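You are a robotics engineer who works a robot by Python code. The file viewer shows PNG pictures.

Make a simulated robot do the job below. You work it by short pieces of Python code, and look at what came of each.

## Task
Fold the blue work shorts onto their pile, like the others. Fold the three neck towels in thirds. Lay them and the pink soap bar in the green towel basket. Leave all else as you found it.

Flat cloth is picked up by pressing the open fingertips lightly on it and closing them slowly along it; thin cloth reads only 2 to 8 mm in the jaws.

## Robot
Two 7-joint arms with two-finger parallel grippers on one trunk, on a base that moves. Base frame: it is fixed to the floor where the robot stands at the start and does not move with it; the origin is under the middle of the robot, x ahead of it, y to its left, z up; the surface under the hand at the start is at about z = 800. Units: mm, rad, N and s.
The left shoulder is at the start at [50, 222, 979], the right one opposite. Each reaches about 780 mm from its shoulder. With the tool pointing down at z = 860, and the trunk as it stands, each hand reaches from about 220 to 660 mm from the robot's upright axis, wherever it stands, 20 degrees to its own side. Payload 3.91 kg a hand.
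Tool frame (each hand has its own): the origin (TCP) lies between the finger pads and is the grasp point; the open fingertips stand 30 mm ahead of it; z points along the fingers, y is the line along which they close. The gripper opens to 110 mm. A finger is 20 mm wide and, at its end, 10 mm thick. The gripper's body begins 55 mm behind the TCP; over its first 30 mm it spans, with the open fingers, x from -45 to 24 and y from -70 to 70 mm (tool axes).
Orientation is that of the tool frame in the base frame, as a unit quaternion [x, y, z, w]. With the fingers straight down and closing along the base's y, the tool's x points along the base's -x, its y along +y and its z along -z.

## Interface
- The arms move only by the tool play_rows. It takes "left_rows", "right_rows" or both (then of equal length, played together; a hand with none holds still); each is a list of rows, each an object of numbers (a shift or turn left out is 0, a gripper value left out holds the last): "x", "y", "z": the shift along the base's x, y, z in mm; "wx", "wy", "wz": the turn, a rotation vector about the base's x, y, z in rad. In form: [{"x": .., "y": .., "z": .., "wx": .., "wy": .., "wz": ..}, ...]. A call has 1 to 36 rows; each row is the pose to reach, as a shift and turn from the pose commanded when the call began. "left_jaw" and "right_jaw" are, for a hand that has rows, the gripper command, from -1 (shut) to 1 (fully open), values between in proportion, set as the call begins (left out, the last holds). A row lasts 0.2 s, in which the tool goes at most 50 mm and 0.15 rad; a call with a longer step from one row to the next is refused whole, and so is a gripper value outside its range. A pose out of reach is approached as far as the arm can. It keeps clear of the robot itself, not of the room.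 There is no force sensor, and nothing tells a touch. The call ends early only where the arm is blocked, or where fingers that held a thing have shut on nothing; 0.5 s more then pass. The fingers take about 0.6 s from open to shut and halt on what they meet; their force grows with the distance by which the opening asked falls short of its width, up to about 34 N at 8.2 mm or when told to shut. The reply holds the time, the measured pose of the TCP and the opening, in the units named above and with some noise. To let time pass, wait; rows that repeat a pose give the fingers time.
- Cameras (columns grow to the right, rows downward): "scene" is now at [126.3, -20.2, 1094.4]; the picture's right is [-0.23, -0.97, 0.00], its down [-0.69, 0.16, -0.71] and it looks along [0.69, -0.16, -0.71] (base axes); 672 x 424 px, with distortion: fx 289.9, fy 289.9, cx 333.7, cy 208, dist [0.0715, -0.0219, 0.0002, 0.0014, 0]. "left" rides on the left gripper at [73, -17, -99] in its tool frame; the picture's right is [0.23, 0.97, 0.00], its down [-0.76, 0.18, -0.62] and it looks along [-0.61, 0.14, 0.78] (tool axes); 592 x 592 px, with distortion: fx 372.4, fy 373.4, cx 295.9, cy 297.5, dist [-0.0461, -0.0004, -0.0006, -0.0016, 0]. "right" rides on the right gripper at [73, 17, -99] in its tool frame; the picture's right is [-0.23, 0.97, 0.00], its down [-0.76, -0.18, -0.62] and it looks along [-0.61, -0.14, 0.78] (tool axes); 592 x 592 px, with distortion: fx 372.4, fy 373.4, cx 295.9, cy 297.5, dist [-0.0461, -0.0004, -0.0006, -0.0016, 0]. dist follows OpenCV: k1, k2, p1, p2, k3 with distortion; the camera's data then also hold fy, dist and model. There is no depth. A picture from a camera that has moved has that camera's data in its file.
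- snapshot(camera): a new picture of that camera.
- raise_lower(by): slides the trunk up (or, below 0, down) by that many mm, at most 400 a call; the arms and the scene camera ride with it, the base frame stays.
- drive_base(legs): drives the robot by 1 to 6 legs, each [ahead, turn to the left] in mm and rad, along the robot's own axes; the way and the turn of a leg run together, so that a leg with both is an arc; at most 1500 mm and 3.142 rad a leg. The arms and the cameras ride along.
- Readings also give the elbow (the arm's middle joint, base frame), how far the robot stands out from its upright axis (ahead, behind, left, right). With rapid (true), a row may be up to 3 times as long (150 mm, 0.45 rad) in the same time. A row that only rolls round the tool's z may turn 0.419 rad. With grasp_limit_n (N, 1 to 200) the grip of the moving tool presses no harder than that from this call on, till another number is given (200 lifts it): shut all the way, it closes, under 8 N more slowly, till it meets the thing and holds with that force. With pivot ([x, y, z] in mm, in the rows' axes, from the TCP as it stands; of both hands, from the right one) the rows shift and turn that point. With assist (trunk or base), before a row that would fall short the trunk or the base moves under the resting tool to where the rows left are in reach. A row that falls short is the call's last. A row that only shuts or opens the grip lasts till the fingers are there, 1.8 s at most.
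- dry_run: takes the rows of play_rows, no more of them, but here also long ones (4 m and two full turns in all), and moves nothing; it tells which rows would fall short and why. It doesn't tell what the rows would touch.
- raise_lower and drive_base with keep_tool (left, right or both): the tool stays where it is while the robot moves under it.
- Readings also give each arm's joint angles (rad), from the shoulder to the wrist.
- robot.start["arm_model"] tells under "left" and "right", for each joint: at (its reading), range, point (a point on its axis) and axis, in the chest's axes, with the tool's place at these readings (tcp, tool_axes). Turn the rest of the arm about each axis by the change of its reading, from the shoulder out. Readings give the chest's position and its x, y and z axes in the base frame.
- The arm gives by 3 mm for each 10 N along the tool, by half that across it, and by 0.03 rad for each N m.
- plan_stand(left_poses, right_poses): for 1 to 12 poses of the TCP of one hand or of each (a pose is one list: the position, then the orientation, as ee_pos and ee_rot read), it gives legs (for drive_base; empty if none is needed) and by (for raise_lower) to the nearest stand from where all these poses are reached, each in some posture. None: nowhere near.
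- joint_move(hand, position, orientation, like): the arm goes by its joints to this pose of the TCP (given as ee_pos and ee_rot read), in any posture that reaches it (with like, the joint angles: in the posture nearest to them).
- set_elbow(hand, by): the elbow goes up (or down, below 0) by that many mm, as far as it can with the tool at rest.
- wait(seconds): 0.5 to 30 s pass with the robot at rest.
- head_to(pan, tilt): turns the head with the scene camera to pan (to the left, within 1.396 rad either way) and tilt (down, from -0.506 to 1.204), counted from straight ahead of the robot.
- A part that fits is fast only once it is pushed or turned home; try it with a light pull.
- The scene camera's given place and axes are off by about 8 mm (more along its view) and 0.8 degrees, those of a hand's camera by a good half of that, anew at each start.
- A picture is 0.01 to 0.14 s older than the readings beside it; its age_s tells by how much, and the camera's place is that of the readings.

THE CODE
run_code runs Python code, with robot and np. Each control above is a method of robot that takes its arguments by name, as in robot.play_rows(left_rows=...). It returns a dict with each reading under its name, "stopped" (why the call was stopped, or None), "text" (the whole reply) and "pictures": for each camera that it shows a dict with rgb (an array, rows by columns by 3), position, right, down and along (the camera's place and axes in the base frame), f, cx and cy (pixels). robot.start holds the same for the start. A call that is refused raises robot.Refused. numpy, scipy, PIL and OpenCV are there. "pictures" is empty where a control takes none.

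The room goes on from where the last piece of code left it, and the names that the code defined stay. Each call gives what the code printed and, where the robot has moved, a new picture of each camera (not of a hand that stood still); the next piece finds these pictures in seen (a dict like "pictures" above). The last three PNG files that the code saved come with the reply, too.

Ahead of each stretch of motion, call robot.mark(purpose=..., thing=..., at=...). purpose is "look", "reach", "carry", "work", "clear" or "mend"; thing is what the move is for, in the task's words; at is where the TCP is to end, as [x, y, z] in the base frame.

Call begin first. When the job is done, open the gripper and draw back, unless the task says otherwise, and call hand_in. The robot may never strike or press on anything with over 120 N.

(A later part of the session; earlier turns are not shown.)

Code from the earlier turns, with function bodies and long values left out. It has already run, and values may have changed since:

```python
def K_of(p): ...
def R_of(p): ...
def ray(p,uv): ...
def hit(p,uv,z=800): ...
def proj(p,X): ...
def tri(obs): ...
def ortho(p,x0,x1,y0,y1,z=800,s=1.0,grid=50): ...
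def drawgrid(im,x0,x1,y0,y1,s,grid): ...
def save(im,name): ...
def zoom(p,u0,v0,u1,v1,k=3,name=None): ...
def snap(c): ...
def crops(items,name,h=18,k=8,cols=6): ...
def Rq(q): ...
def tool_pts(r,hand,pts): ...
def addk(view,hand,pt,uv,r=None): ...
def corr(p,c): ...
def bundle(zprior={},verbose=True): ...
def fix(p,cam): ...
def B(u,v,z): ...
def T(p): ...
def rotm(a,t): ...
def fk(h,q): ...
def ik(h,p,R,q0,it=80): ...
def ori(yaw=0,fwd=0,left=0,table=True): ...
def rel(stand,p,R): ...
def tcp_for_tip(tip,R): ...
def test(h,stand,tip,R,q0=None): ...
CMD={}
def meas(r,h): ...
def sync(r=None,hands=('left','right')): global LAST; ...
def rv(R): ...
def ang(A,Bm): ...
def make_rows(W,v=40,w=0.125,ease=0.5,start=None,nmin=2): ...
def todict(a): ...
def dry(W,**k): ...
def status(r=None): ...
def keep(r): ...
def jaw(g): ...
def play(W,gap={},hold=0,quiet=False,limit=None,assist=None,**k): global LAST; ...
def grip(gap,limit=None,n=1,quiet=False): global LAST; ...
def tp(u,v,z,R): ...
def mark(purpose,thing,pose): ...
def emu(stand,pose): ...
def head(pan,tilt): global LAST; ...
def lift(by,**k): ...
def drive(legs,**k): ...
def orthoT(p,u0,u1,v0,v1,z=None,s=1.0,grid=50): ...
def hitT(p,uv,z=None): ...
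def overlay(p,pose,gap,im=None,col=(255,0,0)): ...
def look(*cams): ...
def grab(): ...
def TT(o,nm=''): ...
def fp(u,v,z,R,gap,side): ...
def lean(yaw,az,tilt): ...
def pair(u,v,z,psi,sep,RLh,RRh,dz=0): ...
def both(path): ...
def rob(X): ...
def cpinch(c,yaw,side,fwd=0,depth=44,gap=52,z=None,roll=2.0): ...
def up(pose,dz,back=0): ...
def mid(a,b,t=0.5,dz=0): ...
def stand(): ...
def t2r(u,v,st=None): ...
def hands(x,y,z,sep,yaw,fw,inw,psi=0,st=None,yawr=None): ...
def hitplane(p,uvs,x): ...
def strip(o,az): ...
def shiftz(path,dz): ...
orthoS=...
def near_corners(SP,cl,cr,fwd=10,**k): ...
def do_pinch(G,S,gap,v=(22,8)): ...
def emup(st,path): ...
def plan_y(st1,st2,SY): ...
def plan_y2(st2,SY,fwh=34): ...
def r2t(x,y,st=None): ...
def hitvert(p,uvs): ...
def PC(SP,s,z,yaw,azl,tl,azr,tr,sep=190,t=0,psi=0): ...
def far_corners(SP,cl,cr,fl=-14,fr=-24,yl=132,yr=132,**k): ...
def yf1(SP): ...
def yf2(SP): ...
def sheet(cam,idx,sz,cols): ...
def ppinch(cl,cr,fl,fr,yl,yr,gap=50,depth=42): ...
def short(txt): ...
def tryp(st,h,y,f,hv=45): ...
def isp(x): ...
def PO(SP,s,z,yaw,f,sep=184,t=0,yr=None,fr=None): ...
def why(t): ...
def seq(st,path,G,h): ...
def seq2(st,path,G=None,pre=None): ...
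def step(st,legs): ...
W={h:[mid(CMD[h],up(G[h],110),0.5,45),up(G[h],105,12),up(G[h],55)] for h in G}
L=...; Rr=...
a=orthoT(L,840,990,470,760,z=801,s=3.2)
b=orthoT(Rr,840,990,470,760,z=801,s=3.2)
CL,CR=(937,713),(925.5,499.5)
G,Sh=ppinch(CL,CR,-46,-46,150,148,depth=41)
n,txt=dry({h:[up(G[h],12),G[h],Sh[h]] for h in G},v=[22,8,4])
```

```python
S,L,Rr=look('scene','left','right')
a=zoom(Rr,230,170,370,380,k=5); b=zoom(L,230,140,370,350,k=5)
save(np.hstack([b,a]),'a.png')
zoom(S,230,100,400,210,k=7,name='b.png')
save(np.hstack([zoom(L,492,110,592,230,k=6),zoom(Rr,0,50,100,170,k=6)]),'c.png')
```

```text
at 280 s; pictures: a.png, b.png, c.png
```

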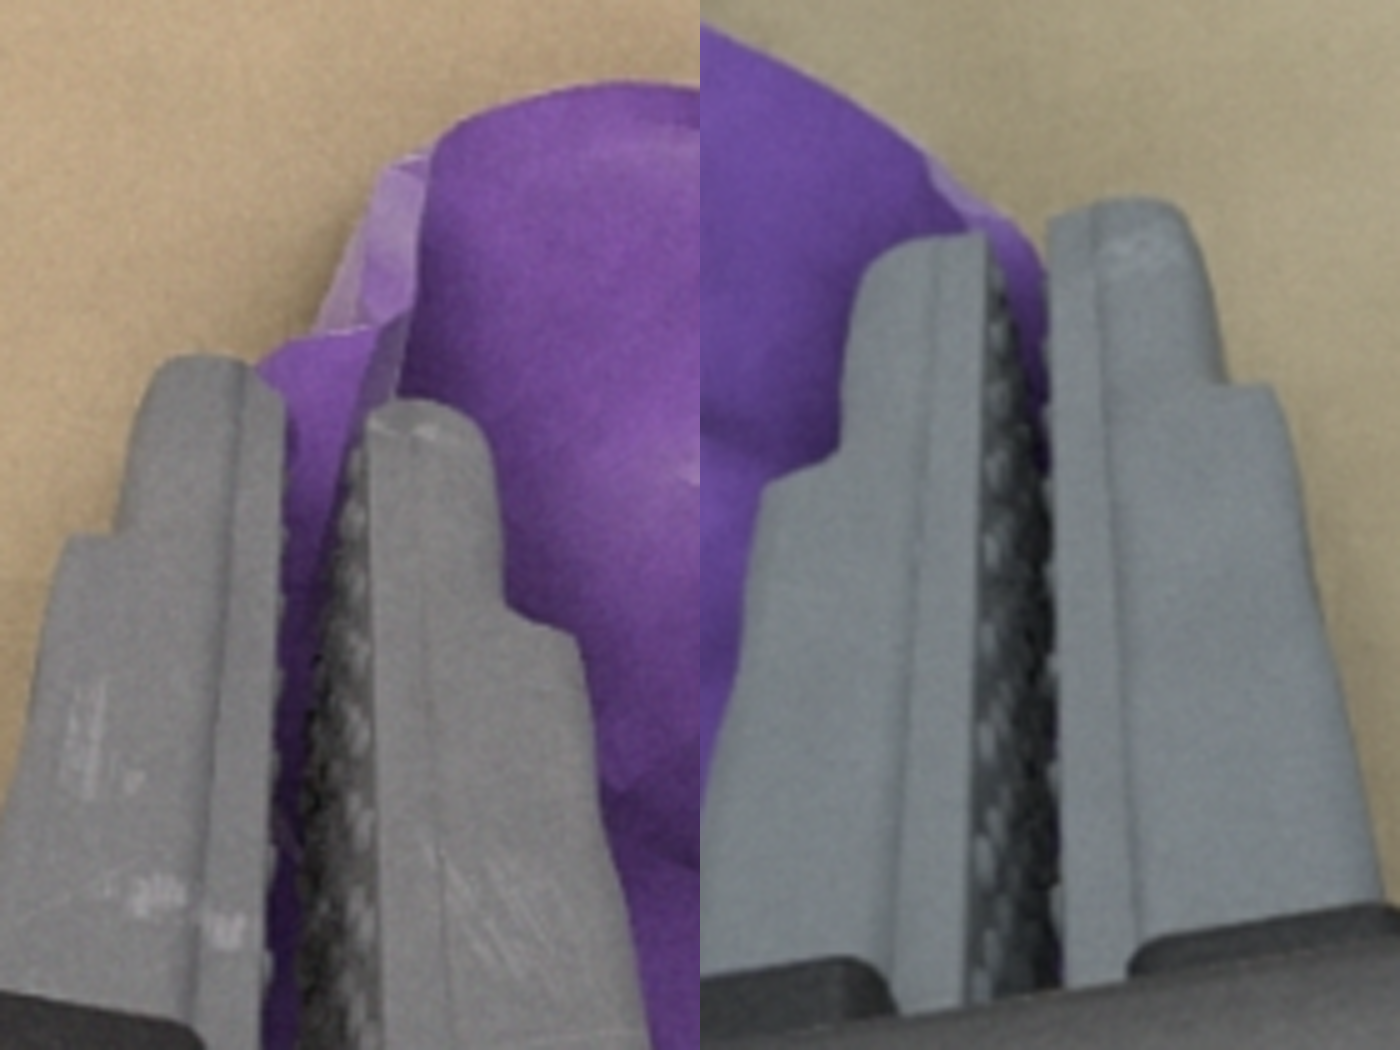

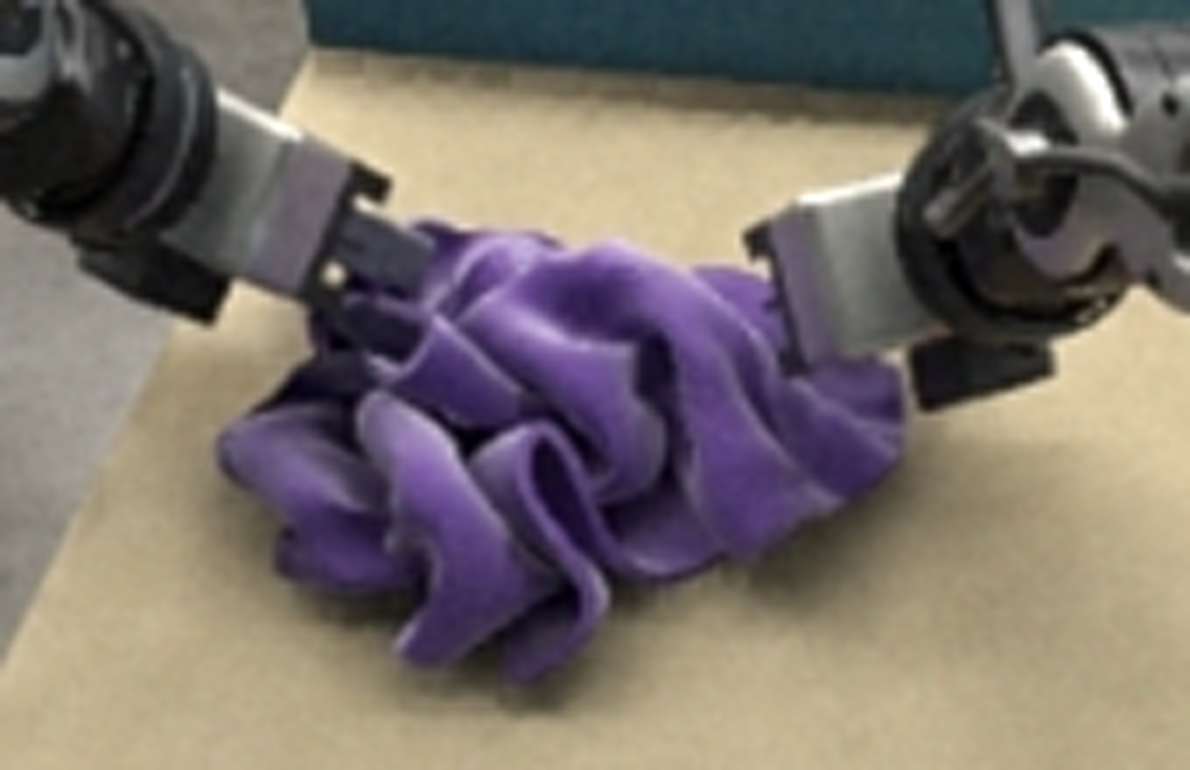

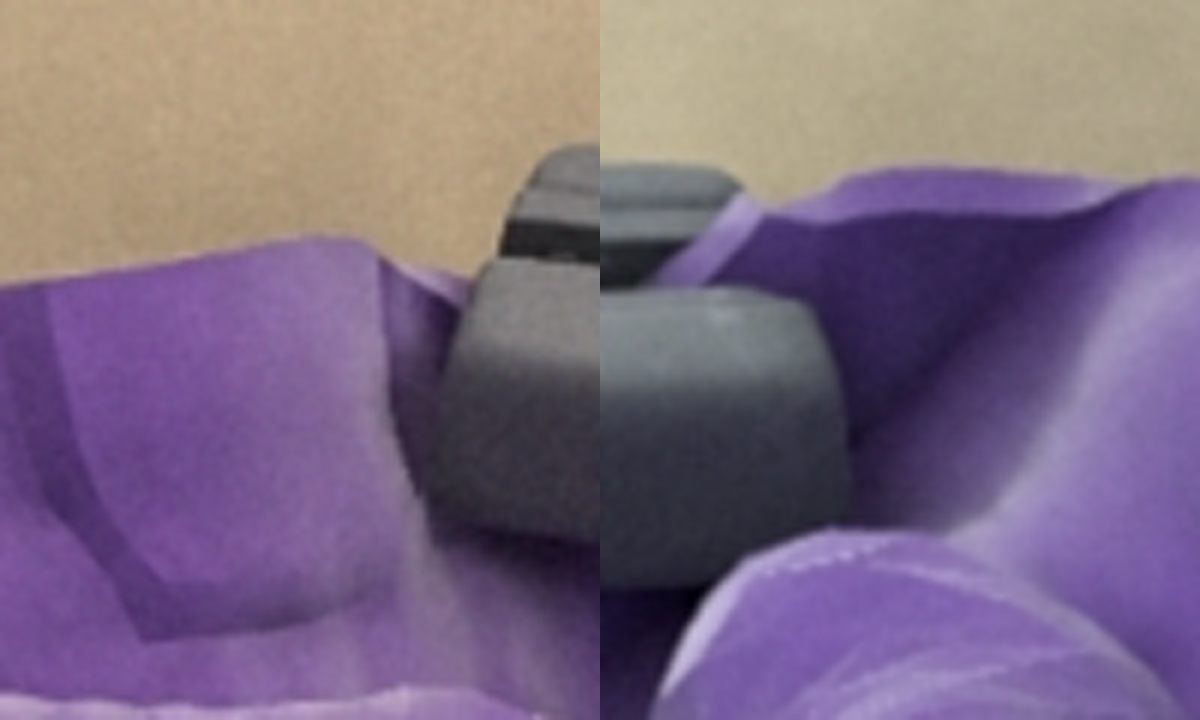

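```python
SPP=strip((835,585),0)
up1=[PO(SPP,78,850,149,-46,t=20,sep=158),PO(SPP,62,930,149,-48,t=16,sep=176),PO(SPP,40,1100,148,-54,t=8,sep=188),PO(SPP,30,1280,146,-64,sep=190)]
lay=[PO(SPP,50,1236,146,-64,sep=190),PO(SPP,-50,1185,142,-54,sep=190),PO(SPP,-160,1098,136,-44,sep=190),PO(SPP,-250,1012,130,-34,sep=190),PO(SPP,-312,924,128,-18,sep=190),PO(SPP,-262,872,134,-24,sep=190),PO(SPP,-187,815,140,-30,sep=190)]
print(why(dry(both(up1+lay))[1]))
n,txt=dry(both(up1),v=[14,28,42,42]); print(n,why(txt))
if 'every row' in txt:
    mark('work','purple neck towel',up1[-1][0])
    play(both(up1),v=[14,28,42,42])
```

```text
OK
16 OK
16 rows
t 283.7 stopped None | stand [201. 490.] 1.0 chest z 1130.4 out [680.0, 290.0, 450.0, 370.0]
  left tip [ 865.8  679.5 1280. ] off cmd [ 0.9 -0.3  0. ] 0.007 gap 4.6 q [2.122, 0.653, -1.688, 1.061, -1.079, 0.876, -0.209]
  right tip [ 865.3  490.6 1280.2] off cmd [0.2 0.6 0.2] 0.006 gap 2.9 q [2.204, 0.311, -1.829, 1.075, -1.262, 0.717, 0.269]
at 284 s; pictures: scene, right, left
```

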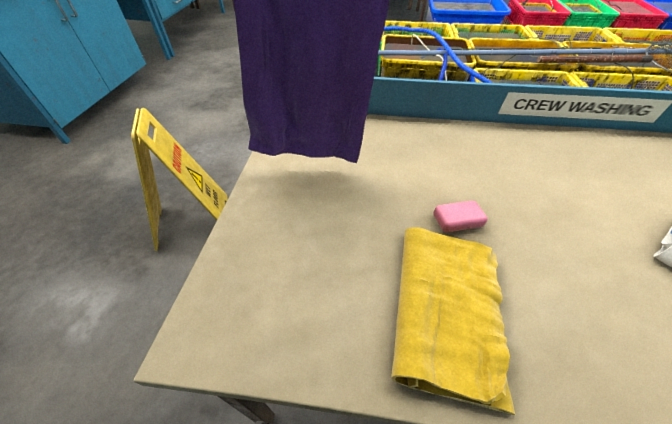

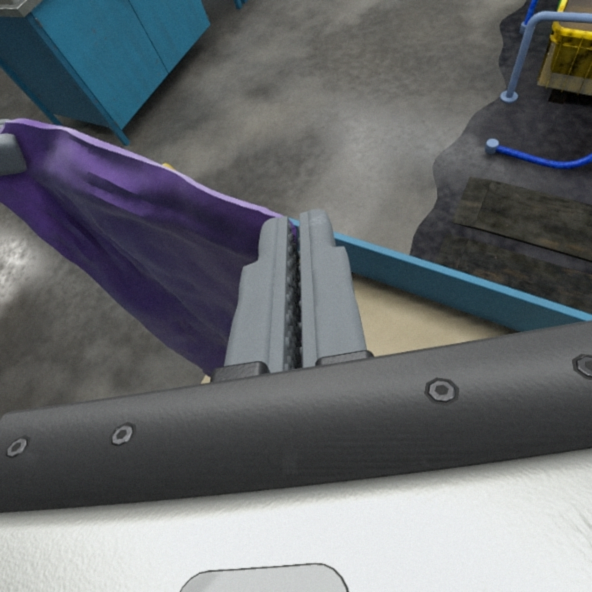

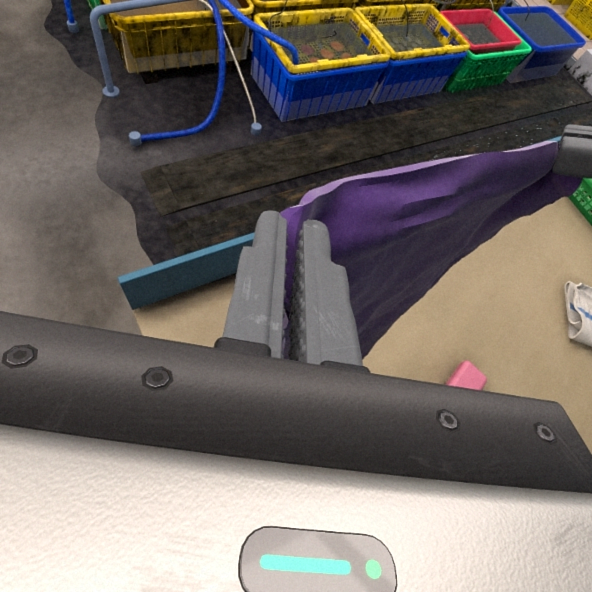

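```python
S,L,Rr=look('scene','left','right')
def hitU(p,px,u):
    o=T(p['position']); d=T(hit(p,px,500))-o
    return o+d*(u-o[0])/d[0]
for px in [(248,149),(358,163),(300,156),(236,5),(388,5)]: print(px,[np.round(hitU(S,px,u)).tolist() for u in (840,860)])
im=zoom(S,220,0,410,200,k=5); save(np.clip((im/255.)**0.55*255,0,255).astype(np.uint8),'a.png')
print(TT([(L,(556,141)),(Rr,(290,218))],'right end of edge'),TT([(L,(292,205)),(Rr,(5,120))],'left end'))
```

```text
(248, 149) [[840.0, 753.0, 824.0], [860.0, 763.0, 808.0]]
(358, 163) [[840.0, 497.0, 813.0], [860.0, 497.0, 796.0]]
(300, 156) [[840.0, 631.0, 818.0], [860.0, 636.0, 801.0]]
(236, 5) [[840.0, 709.0, 1101.0], [860.0, 718.0, 1095.0]]
(388, 5) [[840.0, 476.0, 1111.0], [860.0, 475.0, 1106.0]]
right end of edge [ 869.  496. 1283.] [[-0.2, -1.3], [-0.6, 2.0]]
left end [ 870.  679. 1294.] [[0.5, 1.6], [0.1, -1.1]]
[ 868.51  496.37 1282.56] [ 869.68  678.6  1293.71]
at 288 s; pictures: a.png
```

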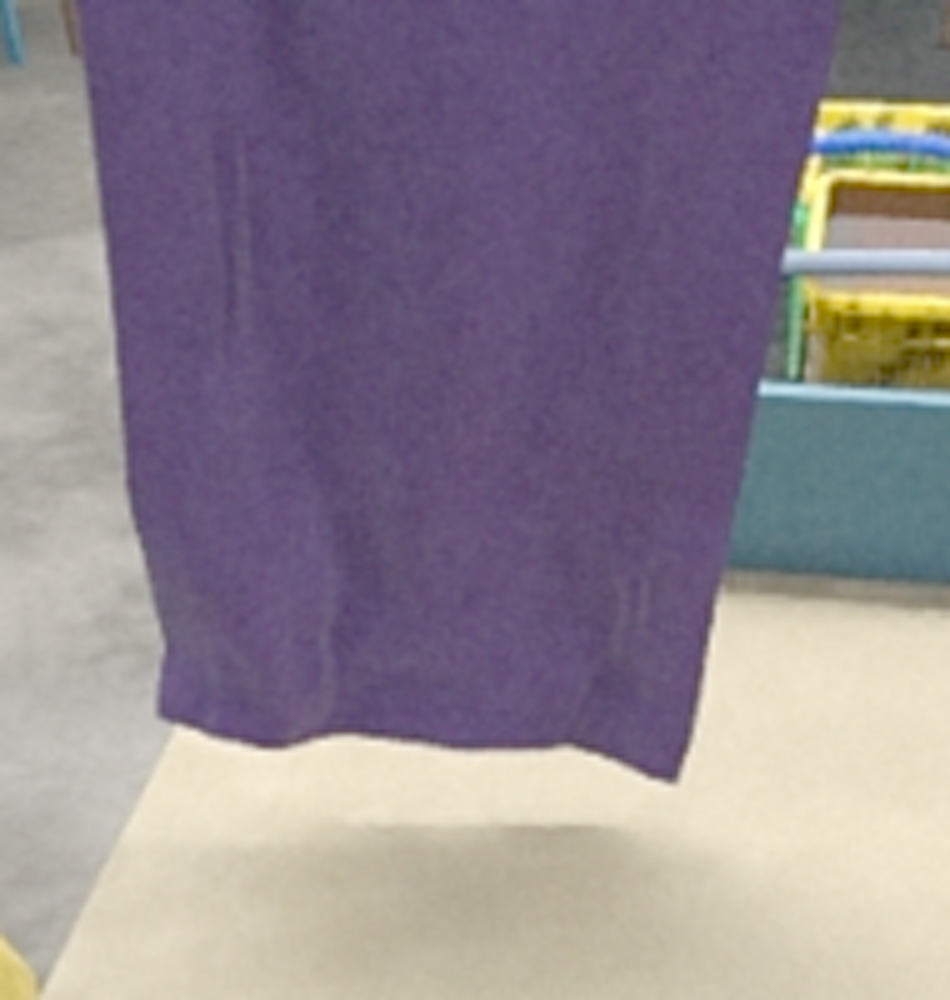

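```python
def PO(SP,s,z,yaw,f,sep=190,t=0,yr=None,fr=None,dz=0,ds=0,fl=None):
    a=SP.uv(s+ds/2,t+sep/2); b=SP.uv(s-ds/2,t-sep/2)
    return (tp(a[0],a[1],z+dz/2,ori(SP.az+yaw,f if fl is None else fl,0)),tp(b[0],b[1],z-dz/2,ori(SP.az-(yaw if yr is None else yr),f if fr is None else fr,0)))
SPP=strip((815,588),0)
k=dict(sep=190,dz=-15)
lay=[PO(SPP,85,1266,148,-64,**k),PO(SPP,85,1244,148,-63,**k),PO(SPP,35,1225,146,-60,**k),PO(SPP,-55,1208,144,-55,**k),PO(SPP,-160,1128,138,-46,**k),PO(SPP,-250,1030,132,-34,**k)]
for fl in (-18,-10,-4):
    f1=[PO(SPP,-310,938,128,-18,fl=fl,**k),PO(SPP,-255,884,134,-24,fl=fl-6,sep=190,dz=-8,ds=-10),PO(SPP,-170,815,142,-32,sep=190,ds=-15)]
    print(fl,why(dry(both(lay+f1))[1]))
print(dry(both(lay),v=[25,14,22,30,38,38]))
```

```text
-18 OK
-10 OK
-4 OK
(17, 'every row is in reach')
at 288 s; pictures: scene
```

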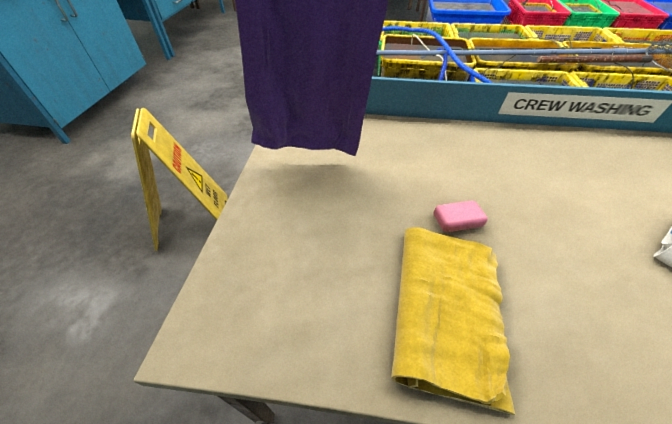

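```python
S=look('scene')
m=(S['rgb'][...,2].astype(int)-S['rgb'][...,1]>18)&(S['rgb'][...,0].astype(int)-S['rgb'][...,1]>4)
m[:, :225]=0; m[:,395:]=0; m[175:]=0
ys,xs=np.nonzero(m); a=np.argmax(ys-xs); b=np.argmax(ys+xs*1.0)
for px in [(xs[a],ys[a]),(xs[b],ys[b])]: print(px,[np.round(hitU(S,px,u)).tolist() for u in (830,850,870)])
mark('work','purple neck towel',lay[-1][0])
play(both(lay),v=[25,14,22,30,38,38])
S,L,Rr=look('scene','left','right')
save(orthoS(S,SPP,-420,120,-250,220,z=802,k=1.8),'c.png')
```

```text
(np.int64(252), np.int64(141)) [[830.0, 733.0, 855.0], [850.0, 743.0, 840.0], [870.0, 752.0, 824.0]]
(np.int64(354), np.int64(153)) [[830.0, 507.0, 848.0], [850.0, 508.0, 832.0], [870.0, 509.0, 817.0]]
17 rows
t 292.2 stopped None | stand [201. 490.] 1.0 chest z 1130.7 out [390.0, 290.0, 570.0, 420.0]
  left tip [ 565.2  681.2 1022.8] off cmd [ 0.3 -1.7  0.2] 0.006 gap 4.6 q [2.241, 1.365, -1.967, 2.375, -1.375, 1.065, 0.157]
  right tip [ 564.4  492.9 1037.1] off cmd [-0.6 -0.2 -0.5] 0.005 gap 2.9 q [2.435, 0.524, -2.063, 2.288, -1.491, 0.71, 0.946]
at 293 s; pictures: scene, right, left, c.png
```

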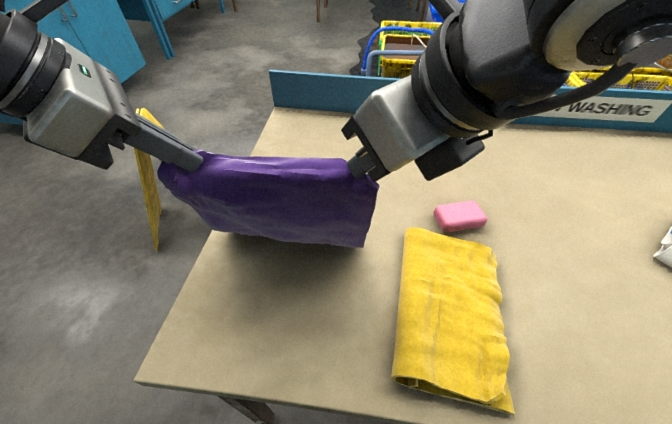

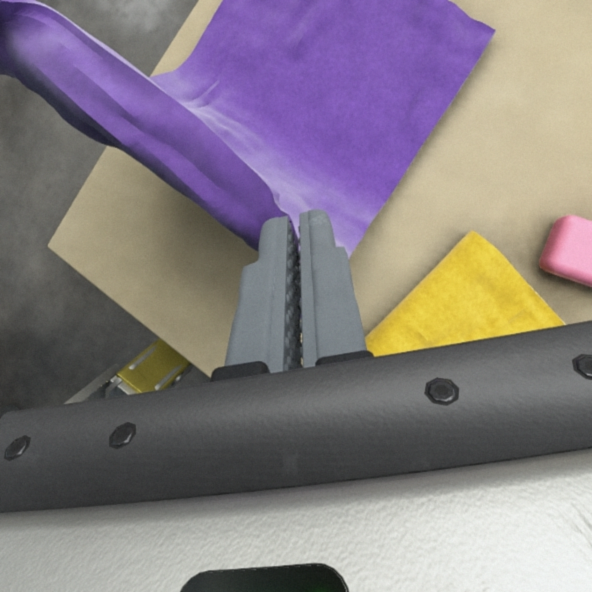

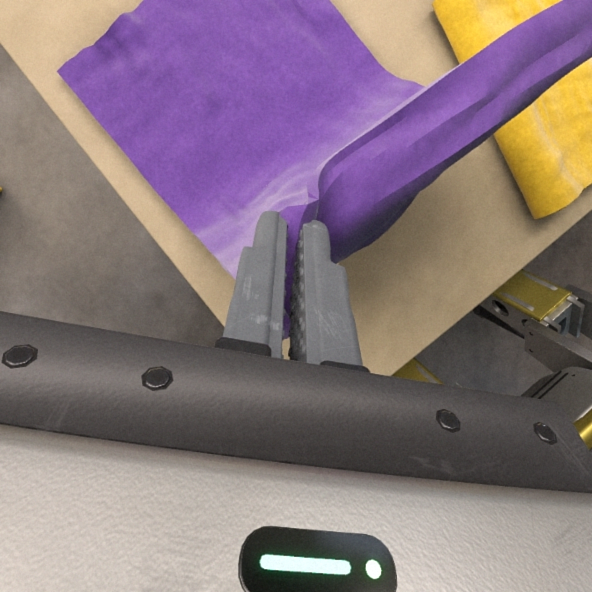

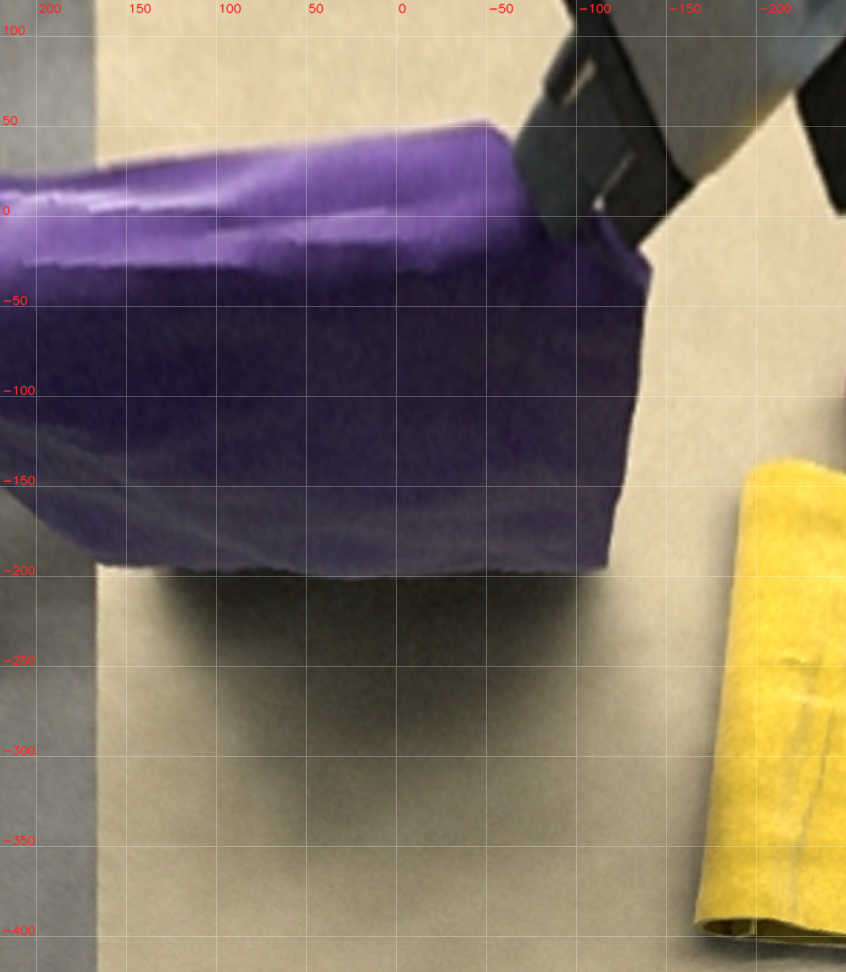

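```python
cl=hitT(L,(57,71),802); cr=hitT(Rr,(496,31),802); print(cl,cr,np.linalg.norm(cl-cr))
print('left side',hitT(L,(130,156),801),hitT(L,(190,228),801),'right side',hitT(Rr,(435,125),801),hitT(Rr,(385,205),801))
save(np.hstack([orthoT(L,520,900,420,790,z=801,s=2),orthoT(Rr,520,900,420,790,z=801,s=2)]),'a.png')
im=zoom(S,140,120,400,260,k=5); save(np.clip((im/255.)**0.6*255,0,255).astype(np.uint8),'b.png')
for px in [(158,172),(379,186),(372,215),(363,247),(185,205),(212,229),(205,153),(345,159)]: print(px,[np.round(hitU(S,px,u)).tolist() for u in (545,565,585)])
```

```text
[803.94 728.97 802.  ] [823.69 493.05 802.  ] 236.74572903831537
left side [707.74 724.13 801.  ] [623.57 721.39 801.  ] right side [722.5  485.57 801.  ] [634.64 477.2  801.  ]
(158, 172) [[545.0, 718.0, 1016.0], [565.0, 738.0, 996.0], [585.0, 758.0, 976.0]]
(379, 186) [[545.0, 469.0, 1028.0], [565.0, 467.0, 1009.0], [585.0, 465.0, 990.0]]
(372, 215) [[545.0, 471.0, 980.0], [565.0, 469.0, 957.0], [585.0, 468.0, 934.0]]
(363, 247) [[545.0, 476.0, 912.0], [565.0, 474.0, 883.0], [585.0, 473.0, 853.0]]
(185, 205) [[545.0, 707.0, 962.0], [565.0, 727.0, 937.0], [585.0, 746.0, 912.0]]
(212, 229) [[545.0, 687.0, 915.0], [565.0, 704.0, 886.0], [585.0, 722.0, 857.0]]
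(205, 153) [[545.0, 652.0, 1051.0], [565.0, 666.0, 1034.0], [585.0, 680.0, 1016.0]]
(345, 159) [[545.0, 506.0, 1060.0], [565.0, 508.0, 1044.0], [585.0, 509.0, 1028.0]]
at 293 s; pictures: a.png, b.png
```

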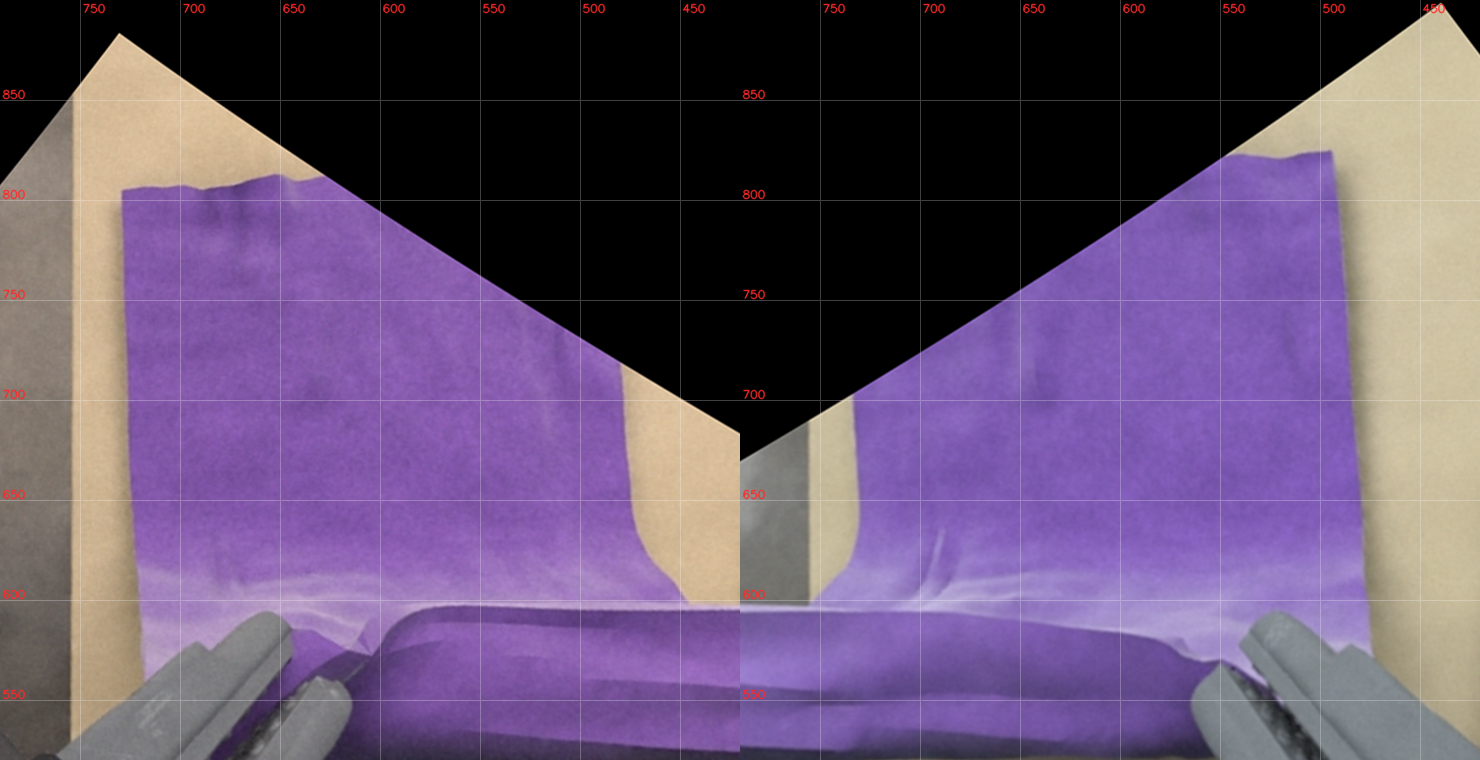

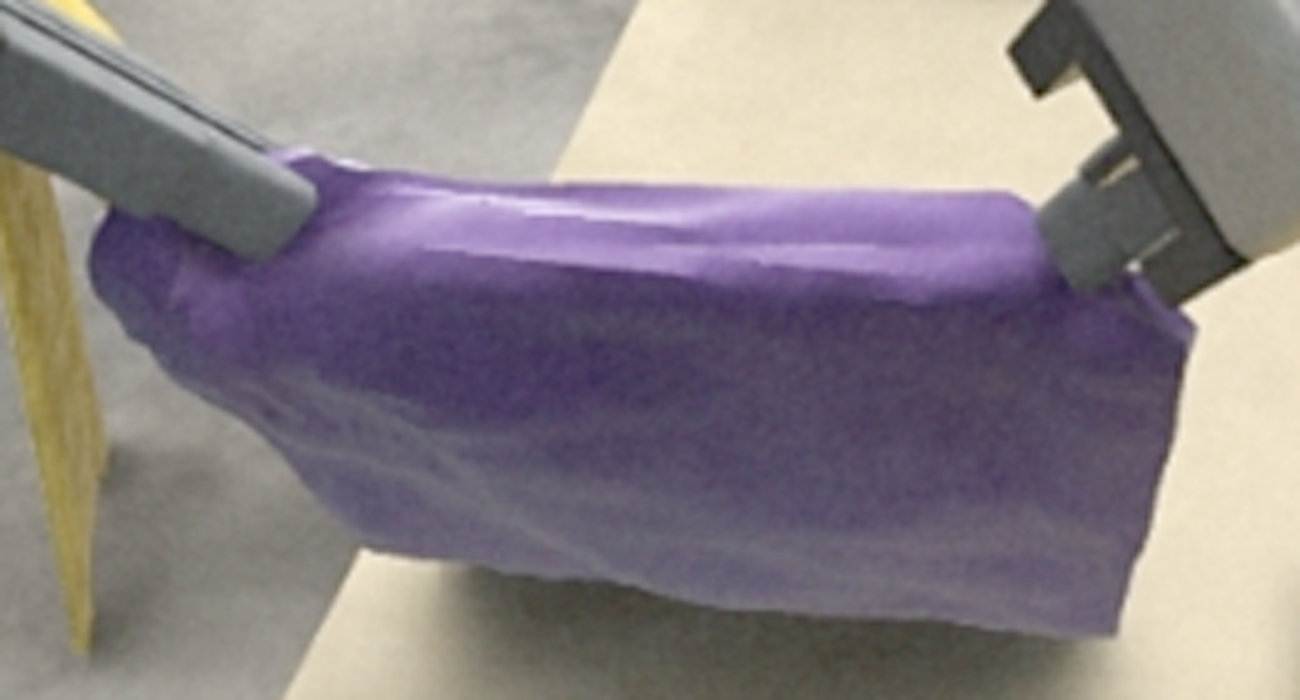

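```python
SP2=strip((814.5,611),4)
k=dict(sep=188,t=-6)
f1=[PO(SP2,-309,934,128,-18,fl=-14,dz=-10,**k),PO(SP2,-256,882,134,-24,fl=-22,dz=-6,ds=-6,**k),PO(SP2,-171,816,142,-32,ds=-9,**k)]
n,txt=dry(both(f1),v=30); print(n,why(txt))
if 'every row' in txt:
    mark('work','purple neck towel',f1[-1][0])
    play(both(f1),v=30)
    S,L,Rr=look('scene','left','right')
    save(orthoS(S,SP2,-400,60,-230,200,z=808,k=2),'c.png')
    save(np.hstack([orthoS(L,SP2,-350,40,-170,170,z=803,k=2),orthoS(Rr,SP2,-350,40,-170,170,z=803,k=2)]),'b.png')
```

```text
12 OK
12 rows
t 295.8 stopped None | stand [201. 490.] 1.0 chest z 1131.2 out [480.0, 290.0, 550.0, 380.0]
  left tip [633.5 686.2 815.6] off cmd [ 0.3 -0.3 -0.3] 0.006 gap 4.4 q [1.602, 1.087, -2.093, 2.119, -2.224, 0.677, 0.717]
  right tip [655.7 499.9 816.2] off cmd [0.5 0.2 0.3] 0.005 gap 2.8 q [1.745, 0.346, -2.222, 1.894, -2.253, 0.651, 1.255]
at 296 s; pictures: scene, right, left, c.png, b.png
```

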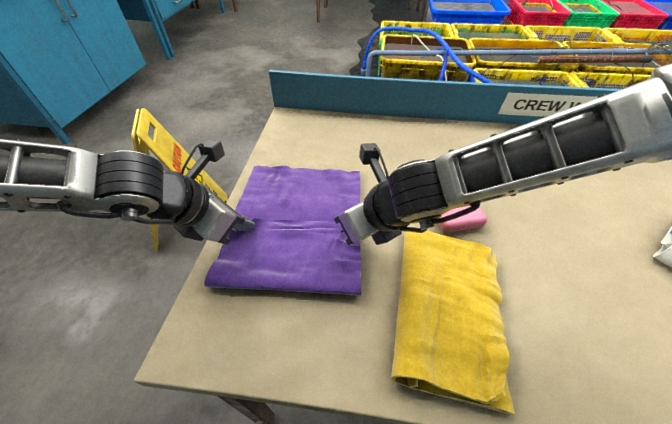

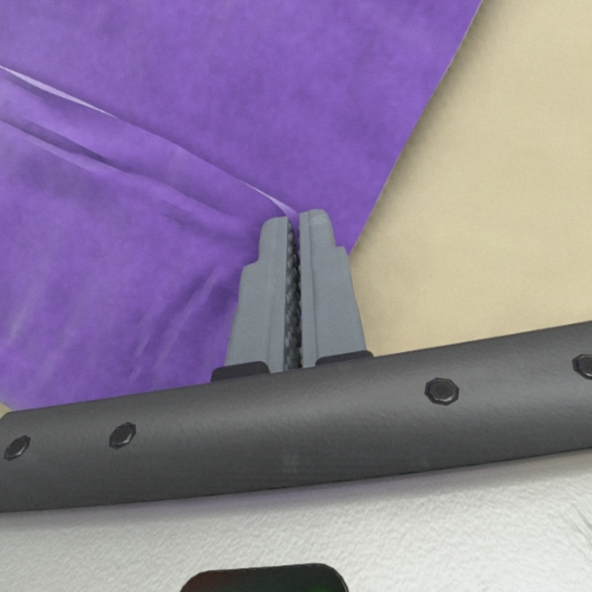

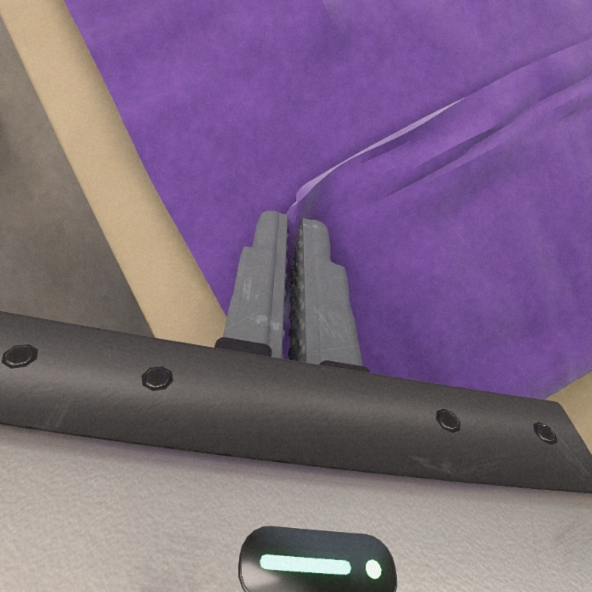

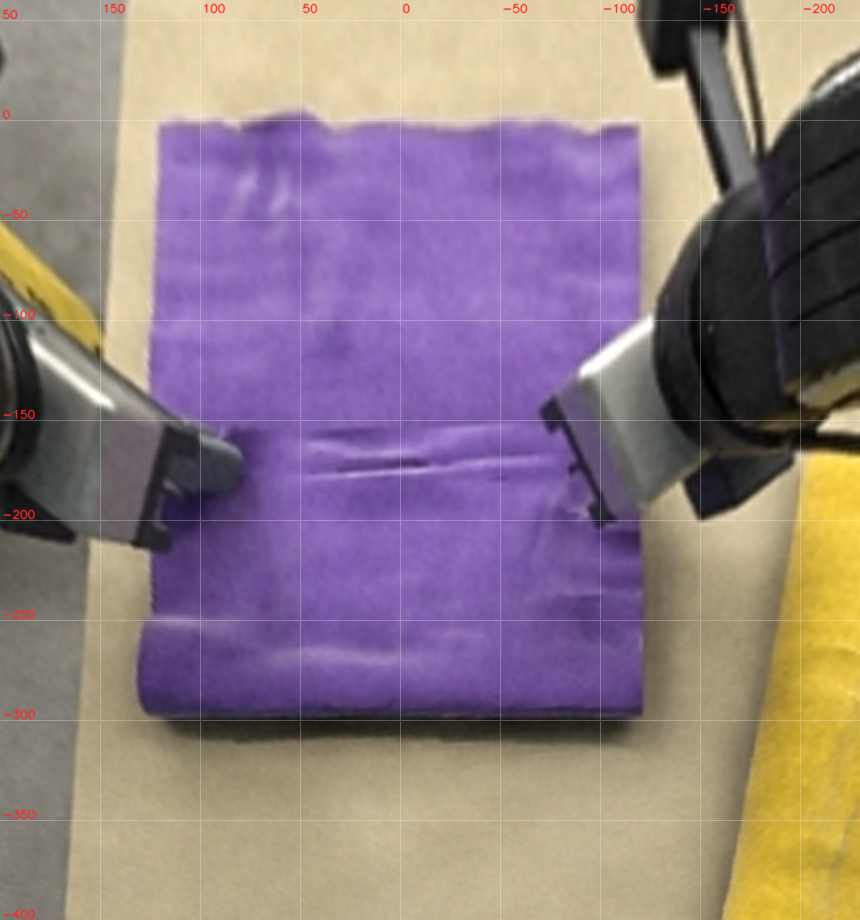

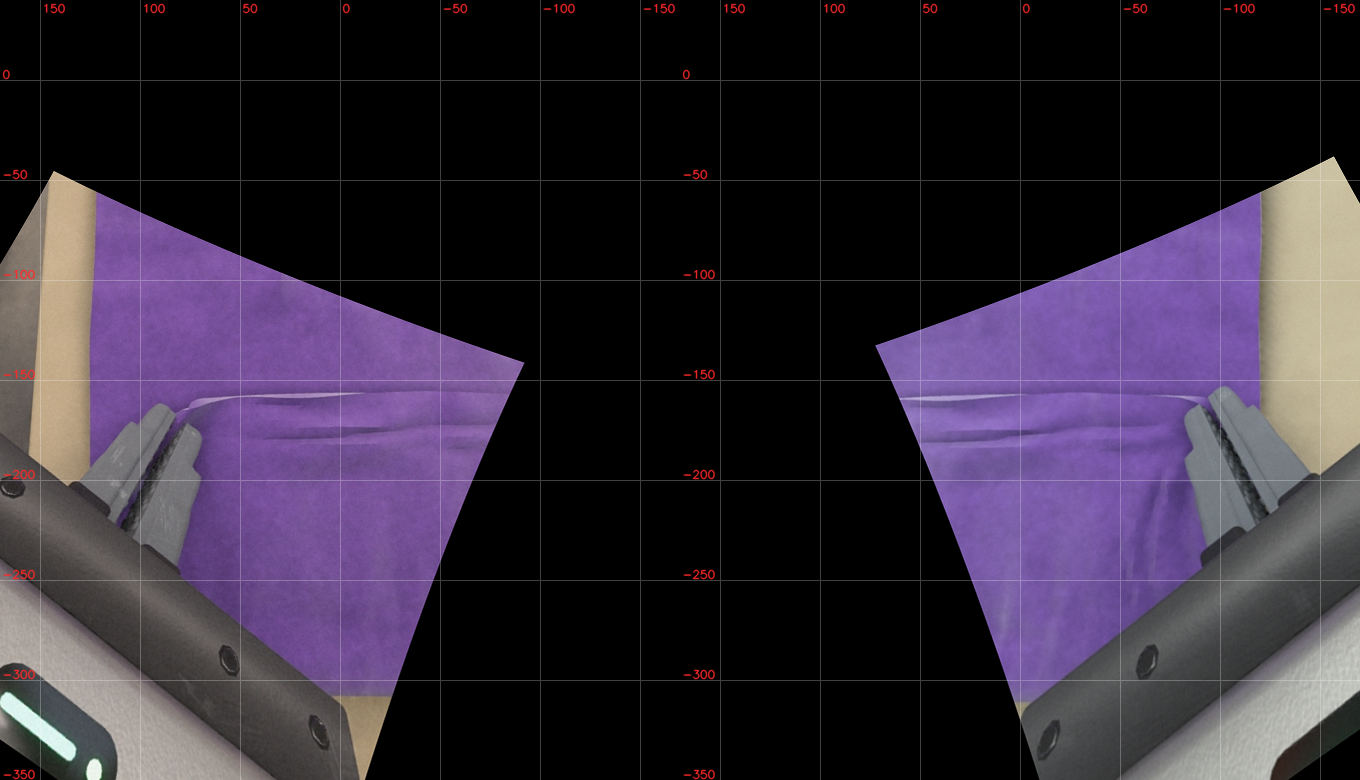

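```python
G,Sh=far_corners(SP2,(0,120),(0,-120),fl=-12,fr=-18,yl=134,yr=134,depth=42,gap=50)
sw=[PO(SP2,-164,819,142,-31,ds=-9,sep=204,t=-5),PO(SP2,-146,821,142,-30,ds=-7,sep=250,t=-2)]
hov={h:up(G[h],48) for h in G}
W={h:[sw[0][i],sw[1][i],mid(sw[1][i],hov[h],0.35,22),hov[h]] for i,h in enumerate(('left','right'))}
f2=[PO(SP2,-72,880,122,-18,sep=186),PO(SP2,-152,910,95,-18,sep=186),PO(SP2,-215,874,72,-14,sep=186),PO(SP2,-263,821,54,-10,sep=186),PO(SP2,-312,828,52,-8,sep=212)]
txt=dry({h:W[h]+[G[h]]+[p[i] for p in f2] for i,h in enumerate(('left','right'))})[1]; print(why(txt))
txt=dry({h:W[h]+[G[h]] for h in W})[1]; print(why(txt))
if 'every row' in txt:
    mark('clear','purple neck towel',sw[1][0])
    grip({'left':24,'right':24},quiet=True)
    play(both(sw),v=14,quiet=True,ease=0)
    mark('reach','purple neck towel',G['left'])
    play({h:W[h][2:] for h in W},v=35,gap={'left':50,'right':50})
    S,L,Rr=look('scene','left','right')
    save(np.hstack([overlay(L,G['left'],50),overlay(Rr,G['right'],50)]),'b.png')
    save(orthoS(S,SP2,-400,60,-230,200,z=808,k=2),'c.png')
```

```text
OK
OK
7 rows
t 304.3 stopped None | stand [201. 490.] 1.0 chest z 1128.3 out [670.0, 290.0, 430.0, 290.0]
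  left tip [797.9 715.  850. ] off cmd [ 0.3 -0.3 -0.3] 0.004 gap 50.4 q [1.635, 0.531, -1.96, 1.028, -1.223, 1.114, -0.339]
  right tip [813.  506.7 850.5] off cmd [-0.1  0.6 -0.8] 0.008 gap 49.8 q [1.576, 0.045, -1.92, 0.782, -1.218, 1.025, -0.188]
at 304 s; pictures: scene, right, left, b.png, c.png
```

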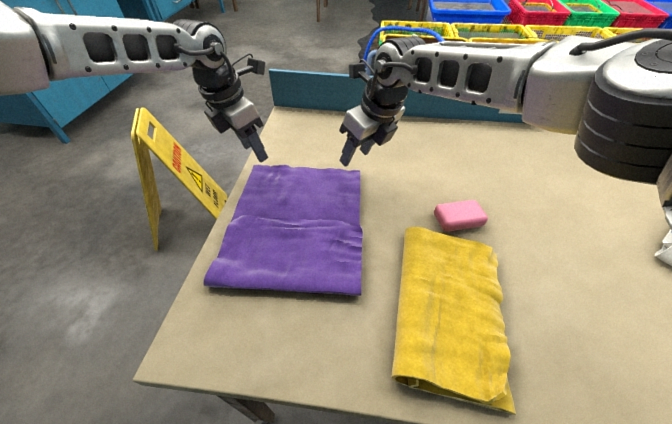

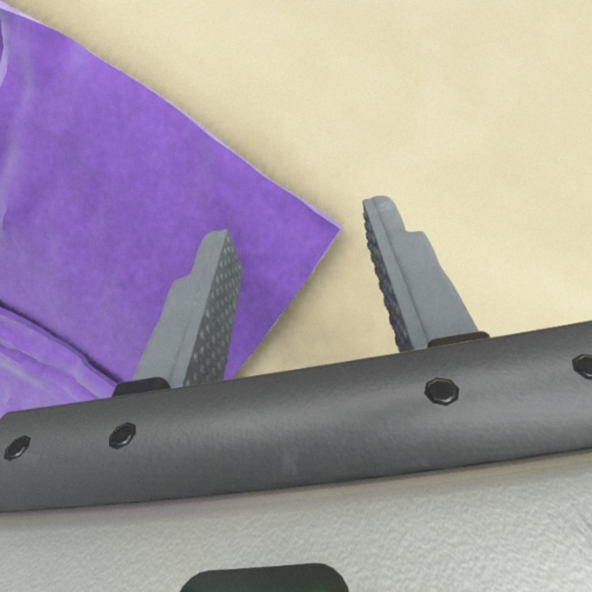

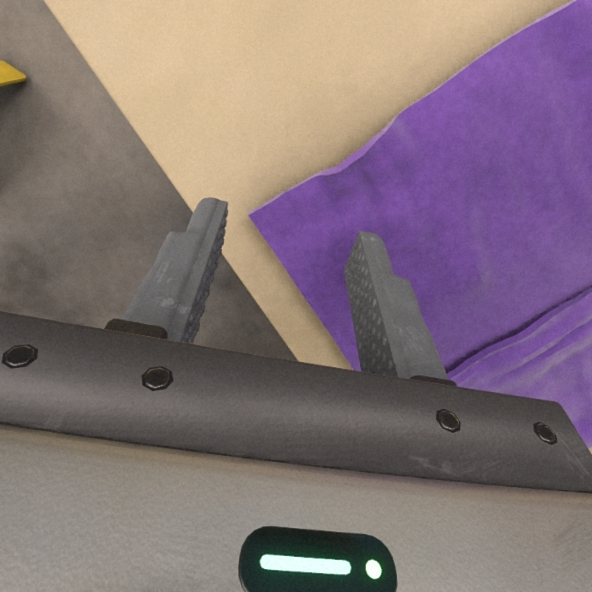

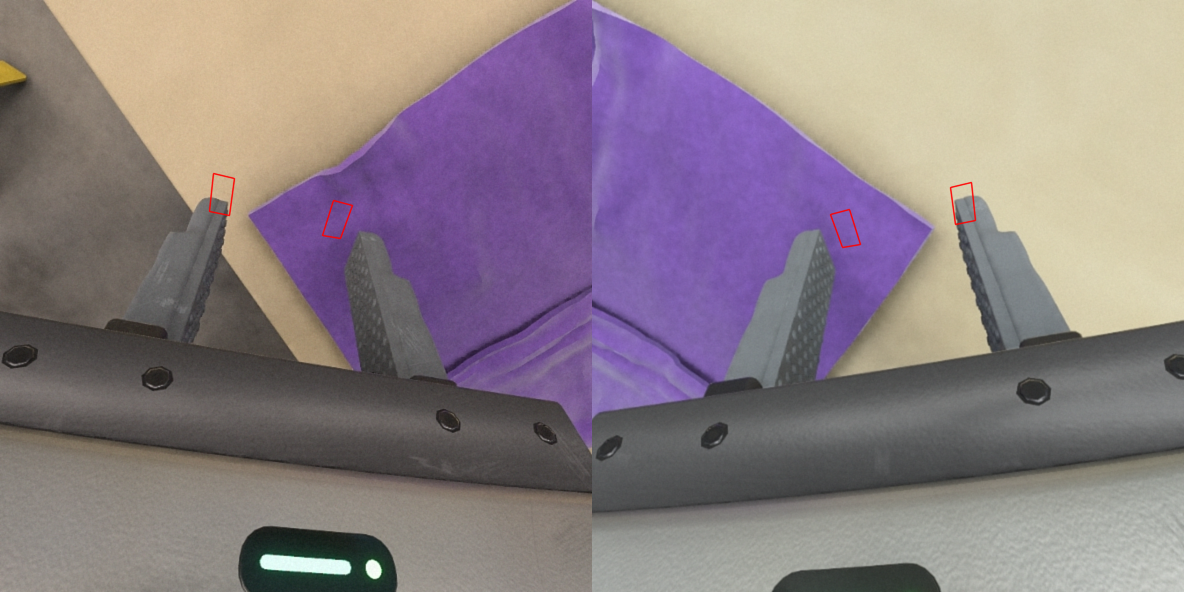

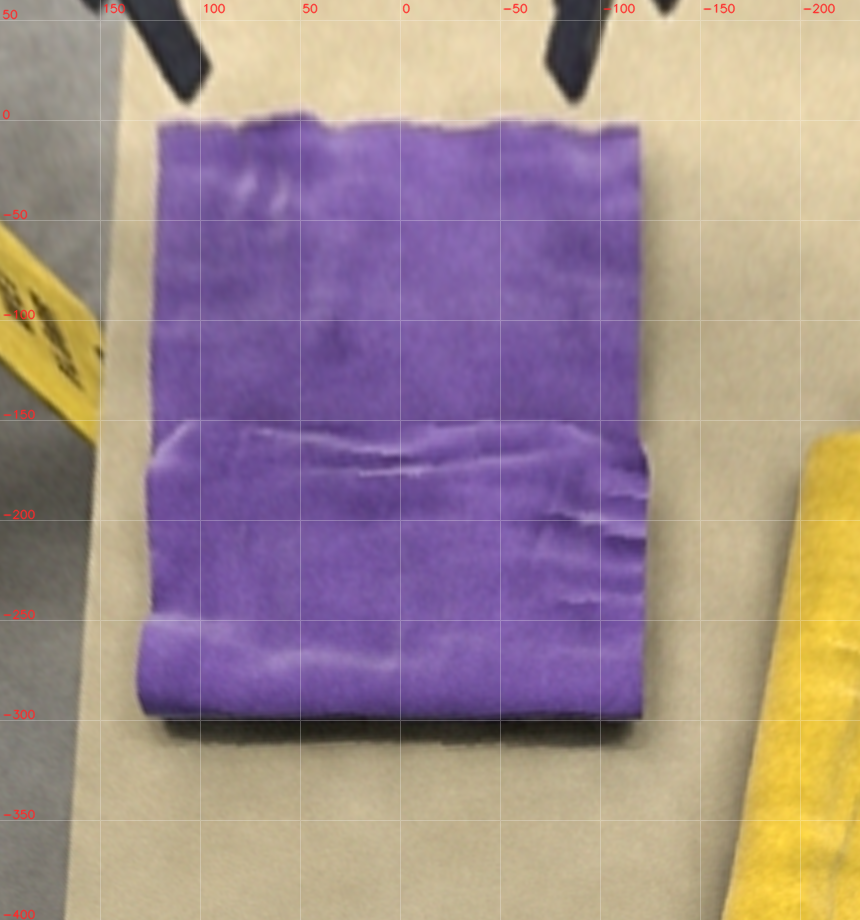

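```python
cl=SP2.st(hitT(L,(248,214),803)); cr=SP2.st(hitT(Rr,(340,229),803)); print(cl,cr)
G,Sh=far_corners(SP2,cl,cr,fl=-12,fr=-18,yl=134,yr=134,depth=41,gap=50)
txt=dry({h:[up(G[h],12),G[h],Sh[h]] for h in G})[1]; print(why(txt))
if 'every row' in txt:
    do_pinch(G,Sh,50)
    for h in G: print(h,SP2.st(T(CMD[h][0]+30*CMD[h][1][:,2])))
```

```text
[ -2.64 120.43] [  -5.46 -120.24]
OK
3 rows
t 308.3 stopped None | stand [201. 490.] 1.0 chest z 1128.3 out [660.0, 290.0, 430.0, 290.0]
  left tip [783.4 701.7 804.4] off cmd [ 0.3 -0.4  1.5] 0.003 gap 4.9 q [1.564, 0.531, -1.981, 1.089, -1.278, 1.011, -0.274]
  right tip [795.  516.9 806. ] off cmd [ 1.  -0.3  2. ] 0.008 gap 5.0 q [1.511, 0.047, -1.958, 0.846, -1.274, 0.927, -0.119]
left [-24.99  93.16]
right [-27.16 -92.3 ]
at 308 s; pictures: scene, right, left
```

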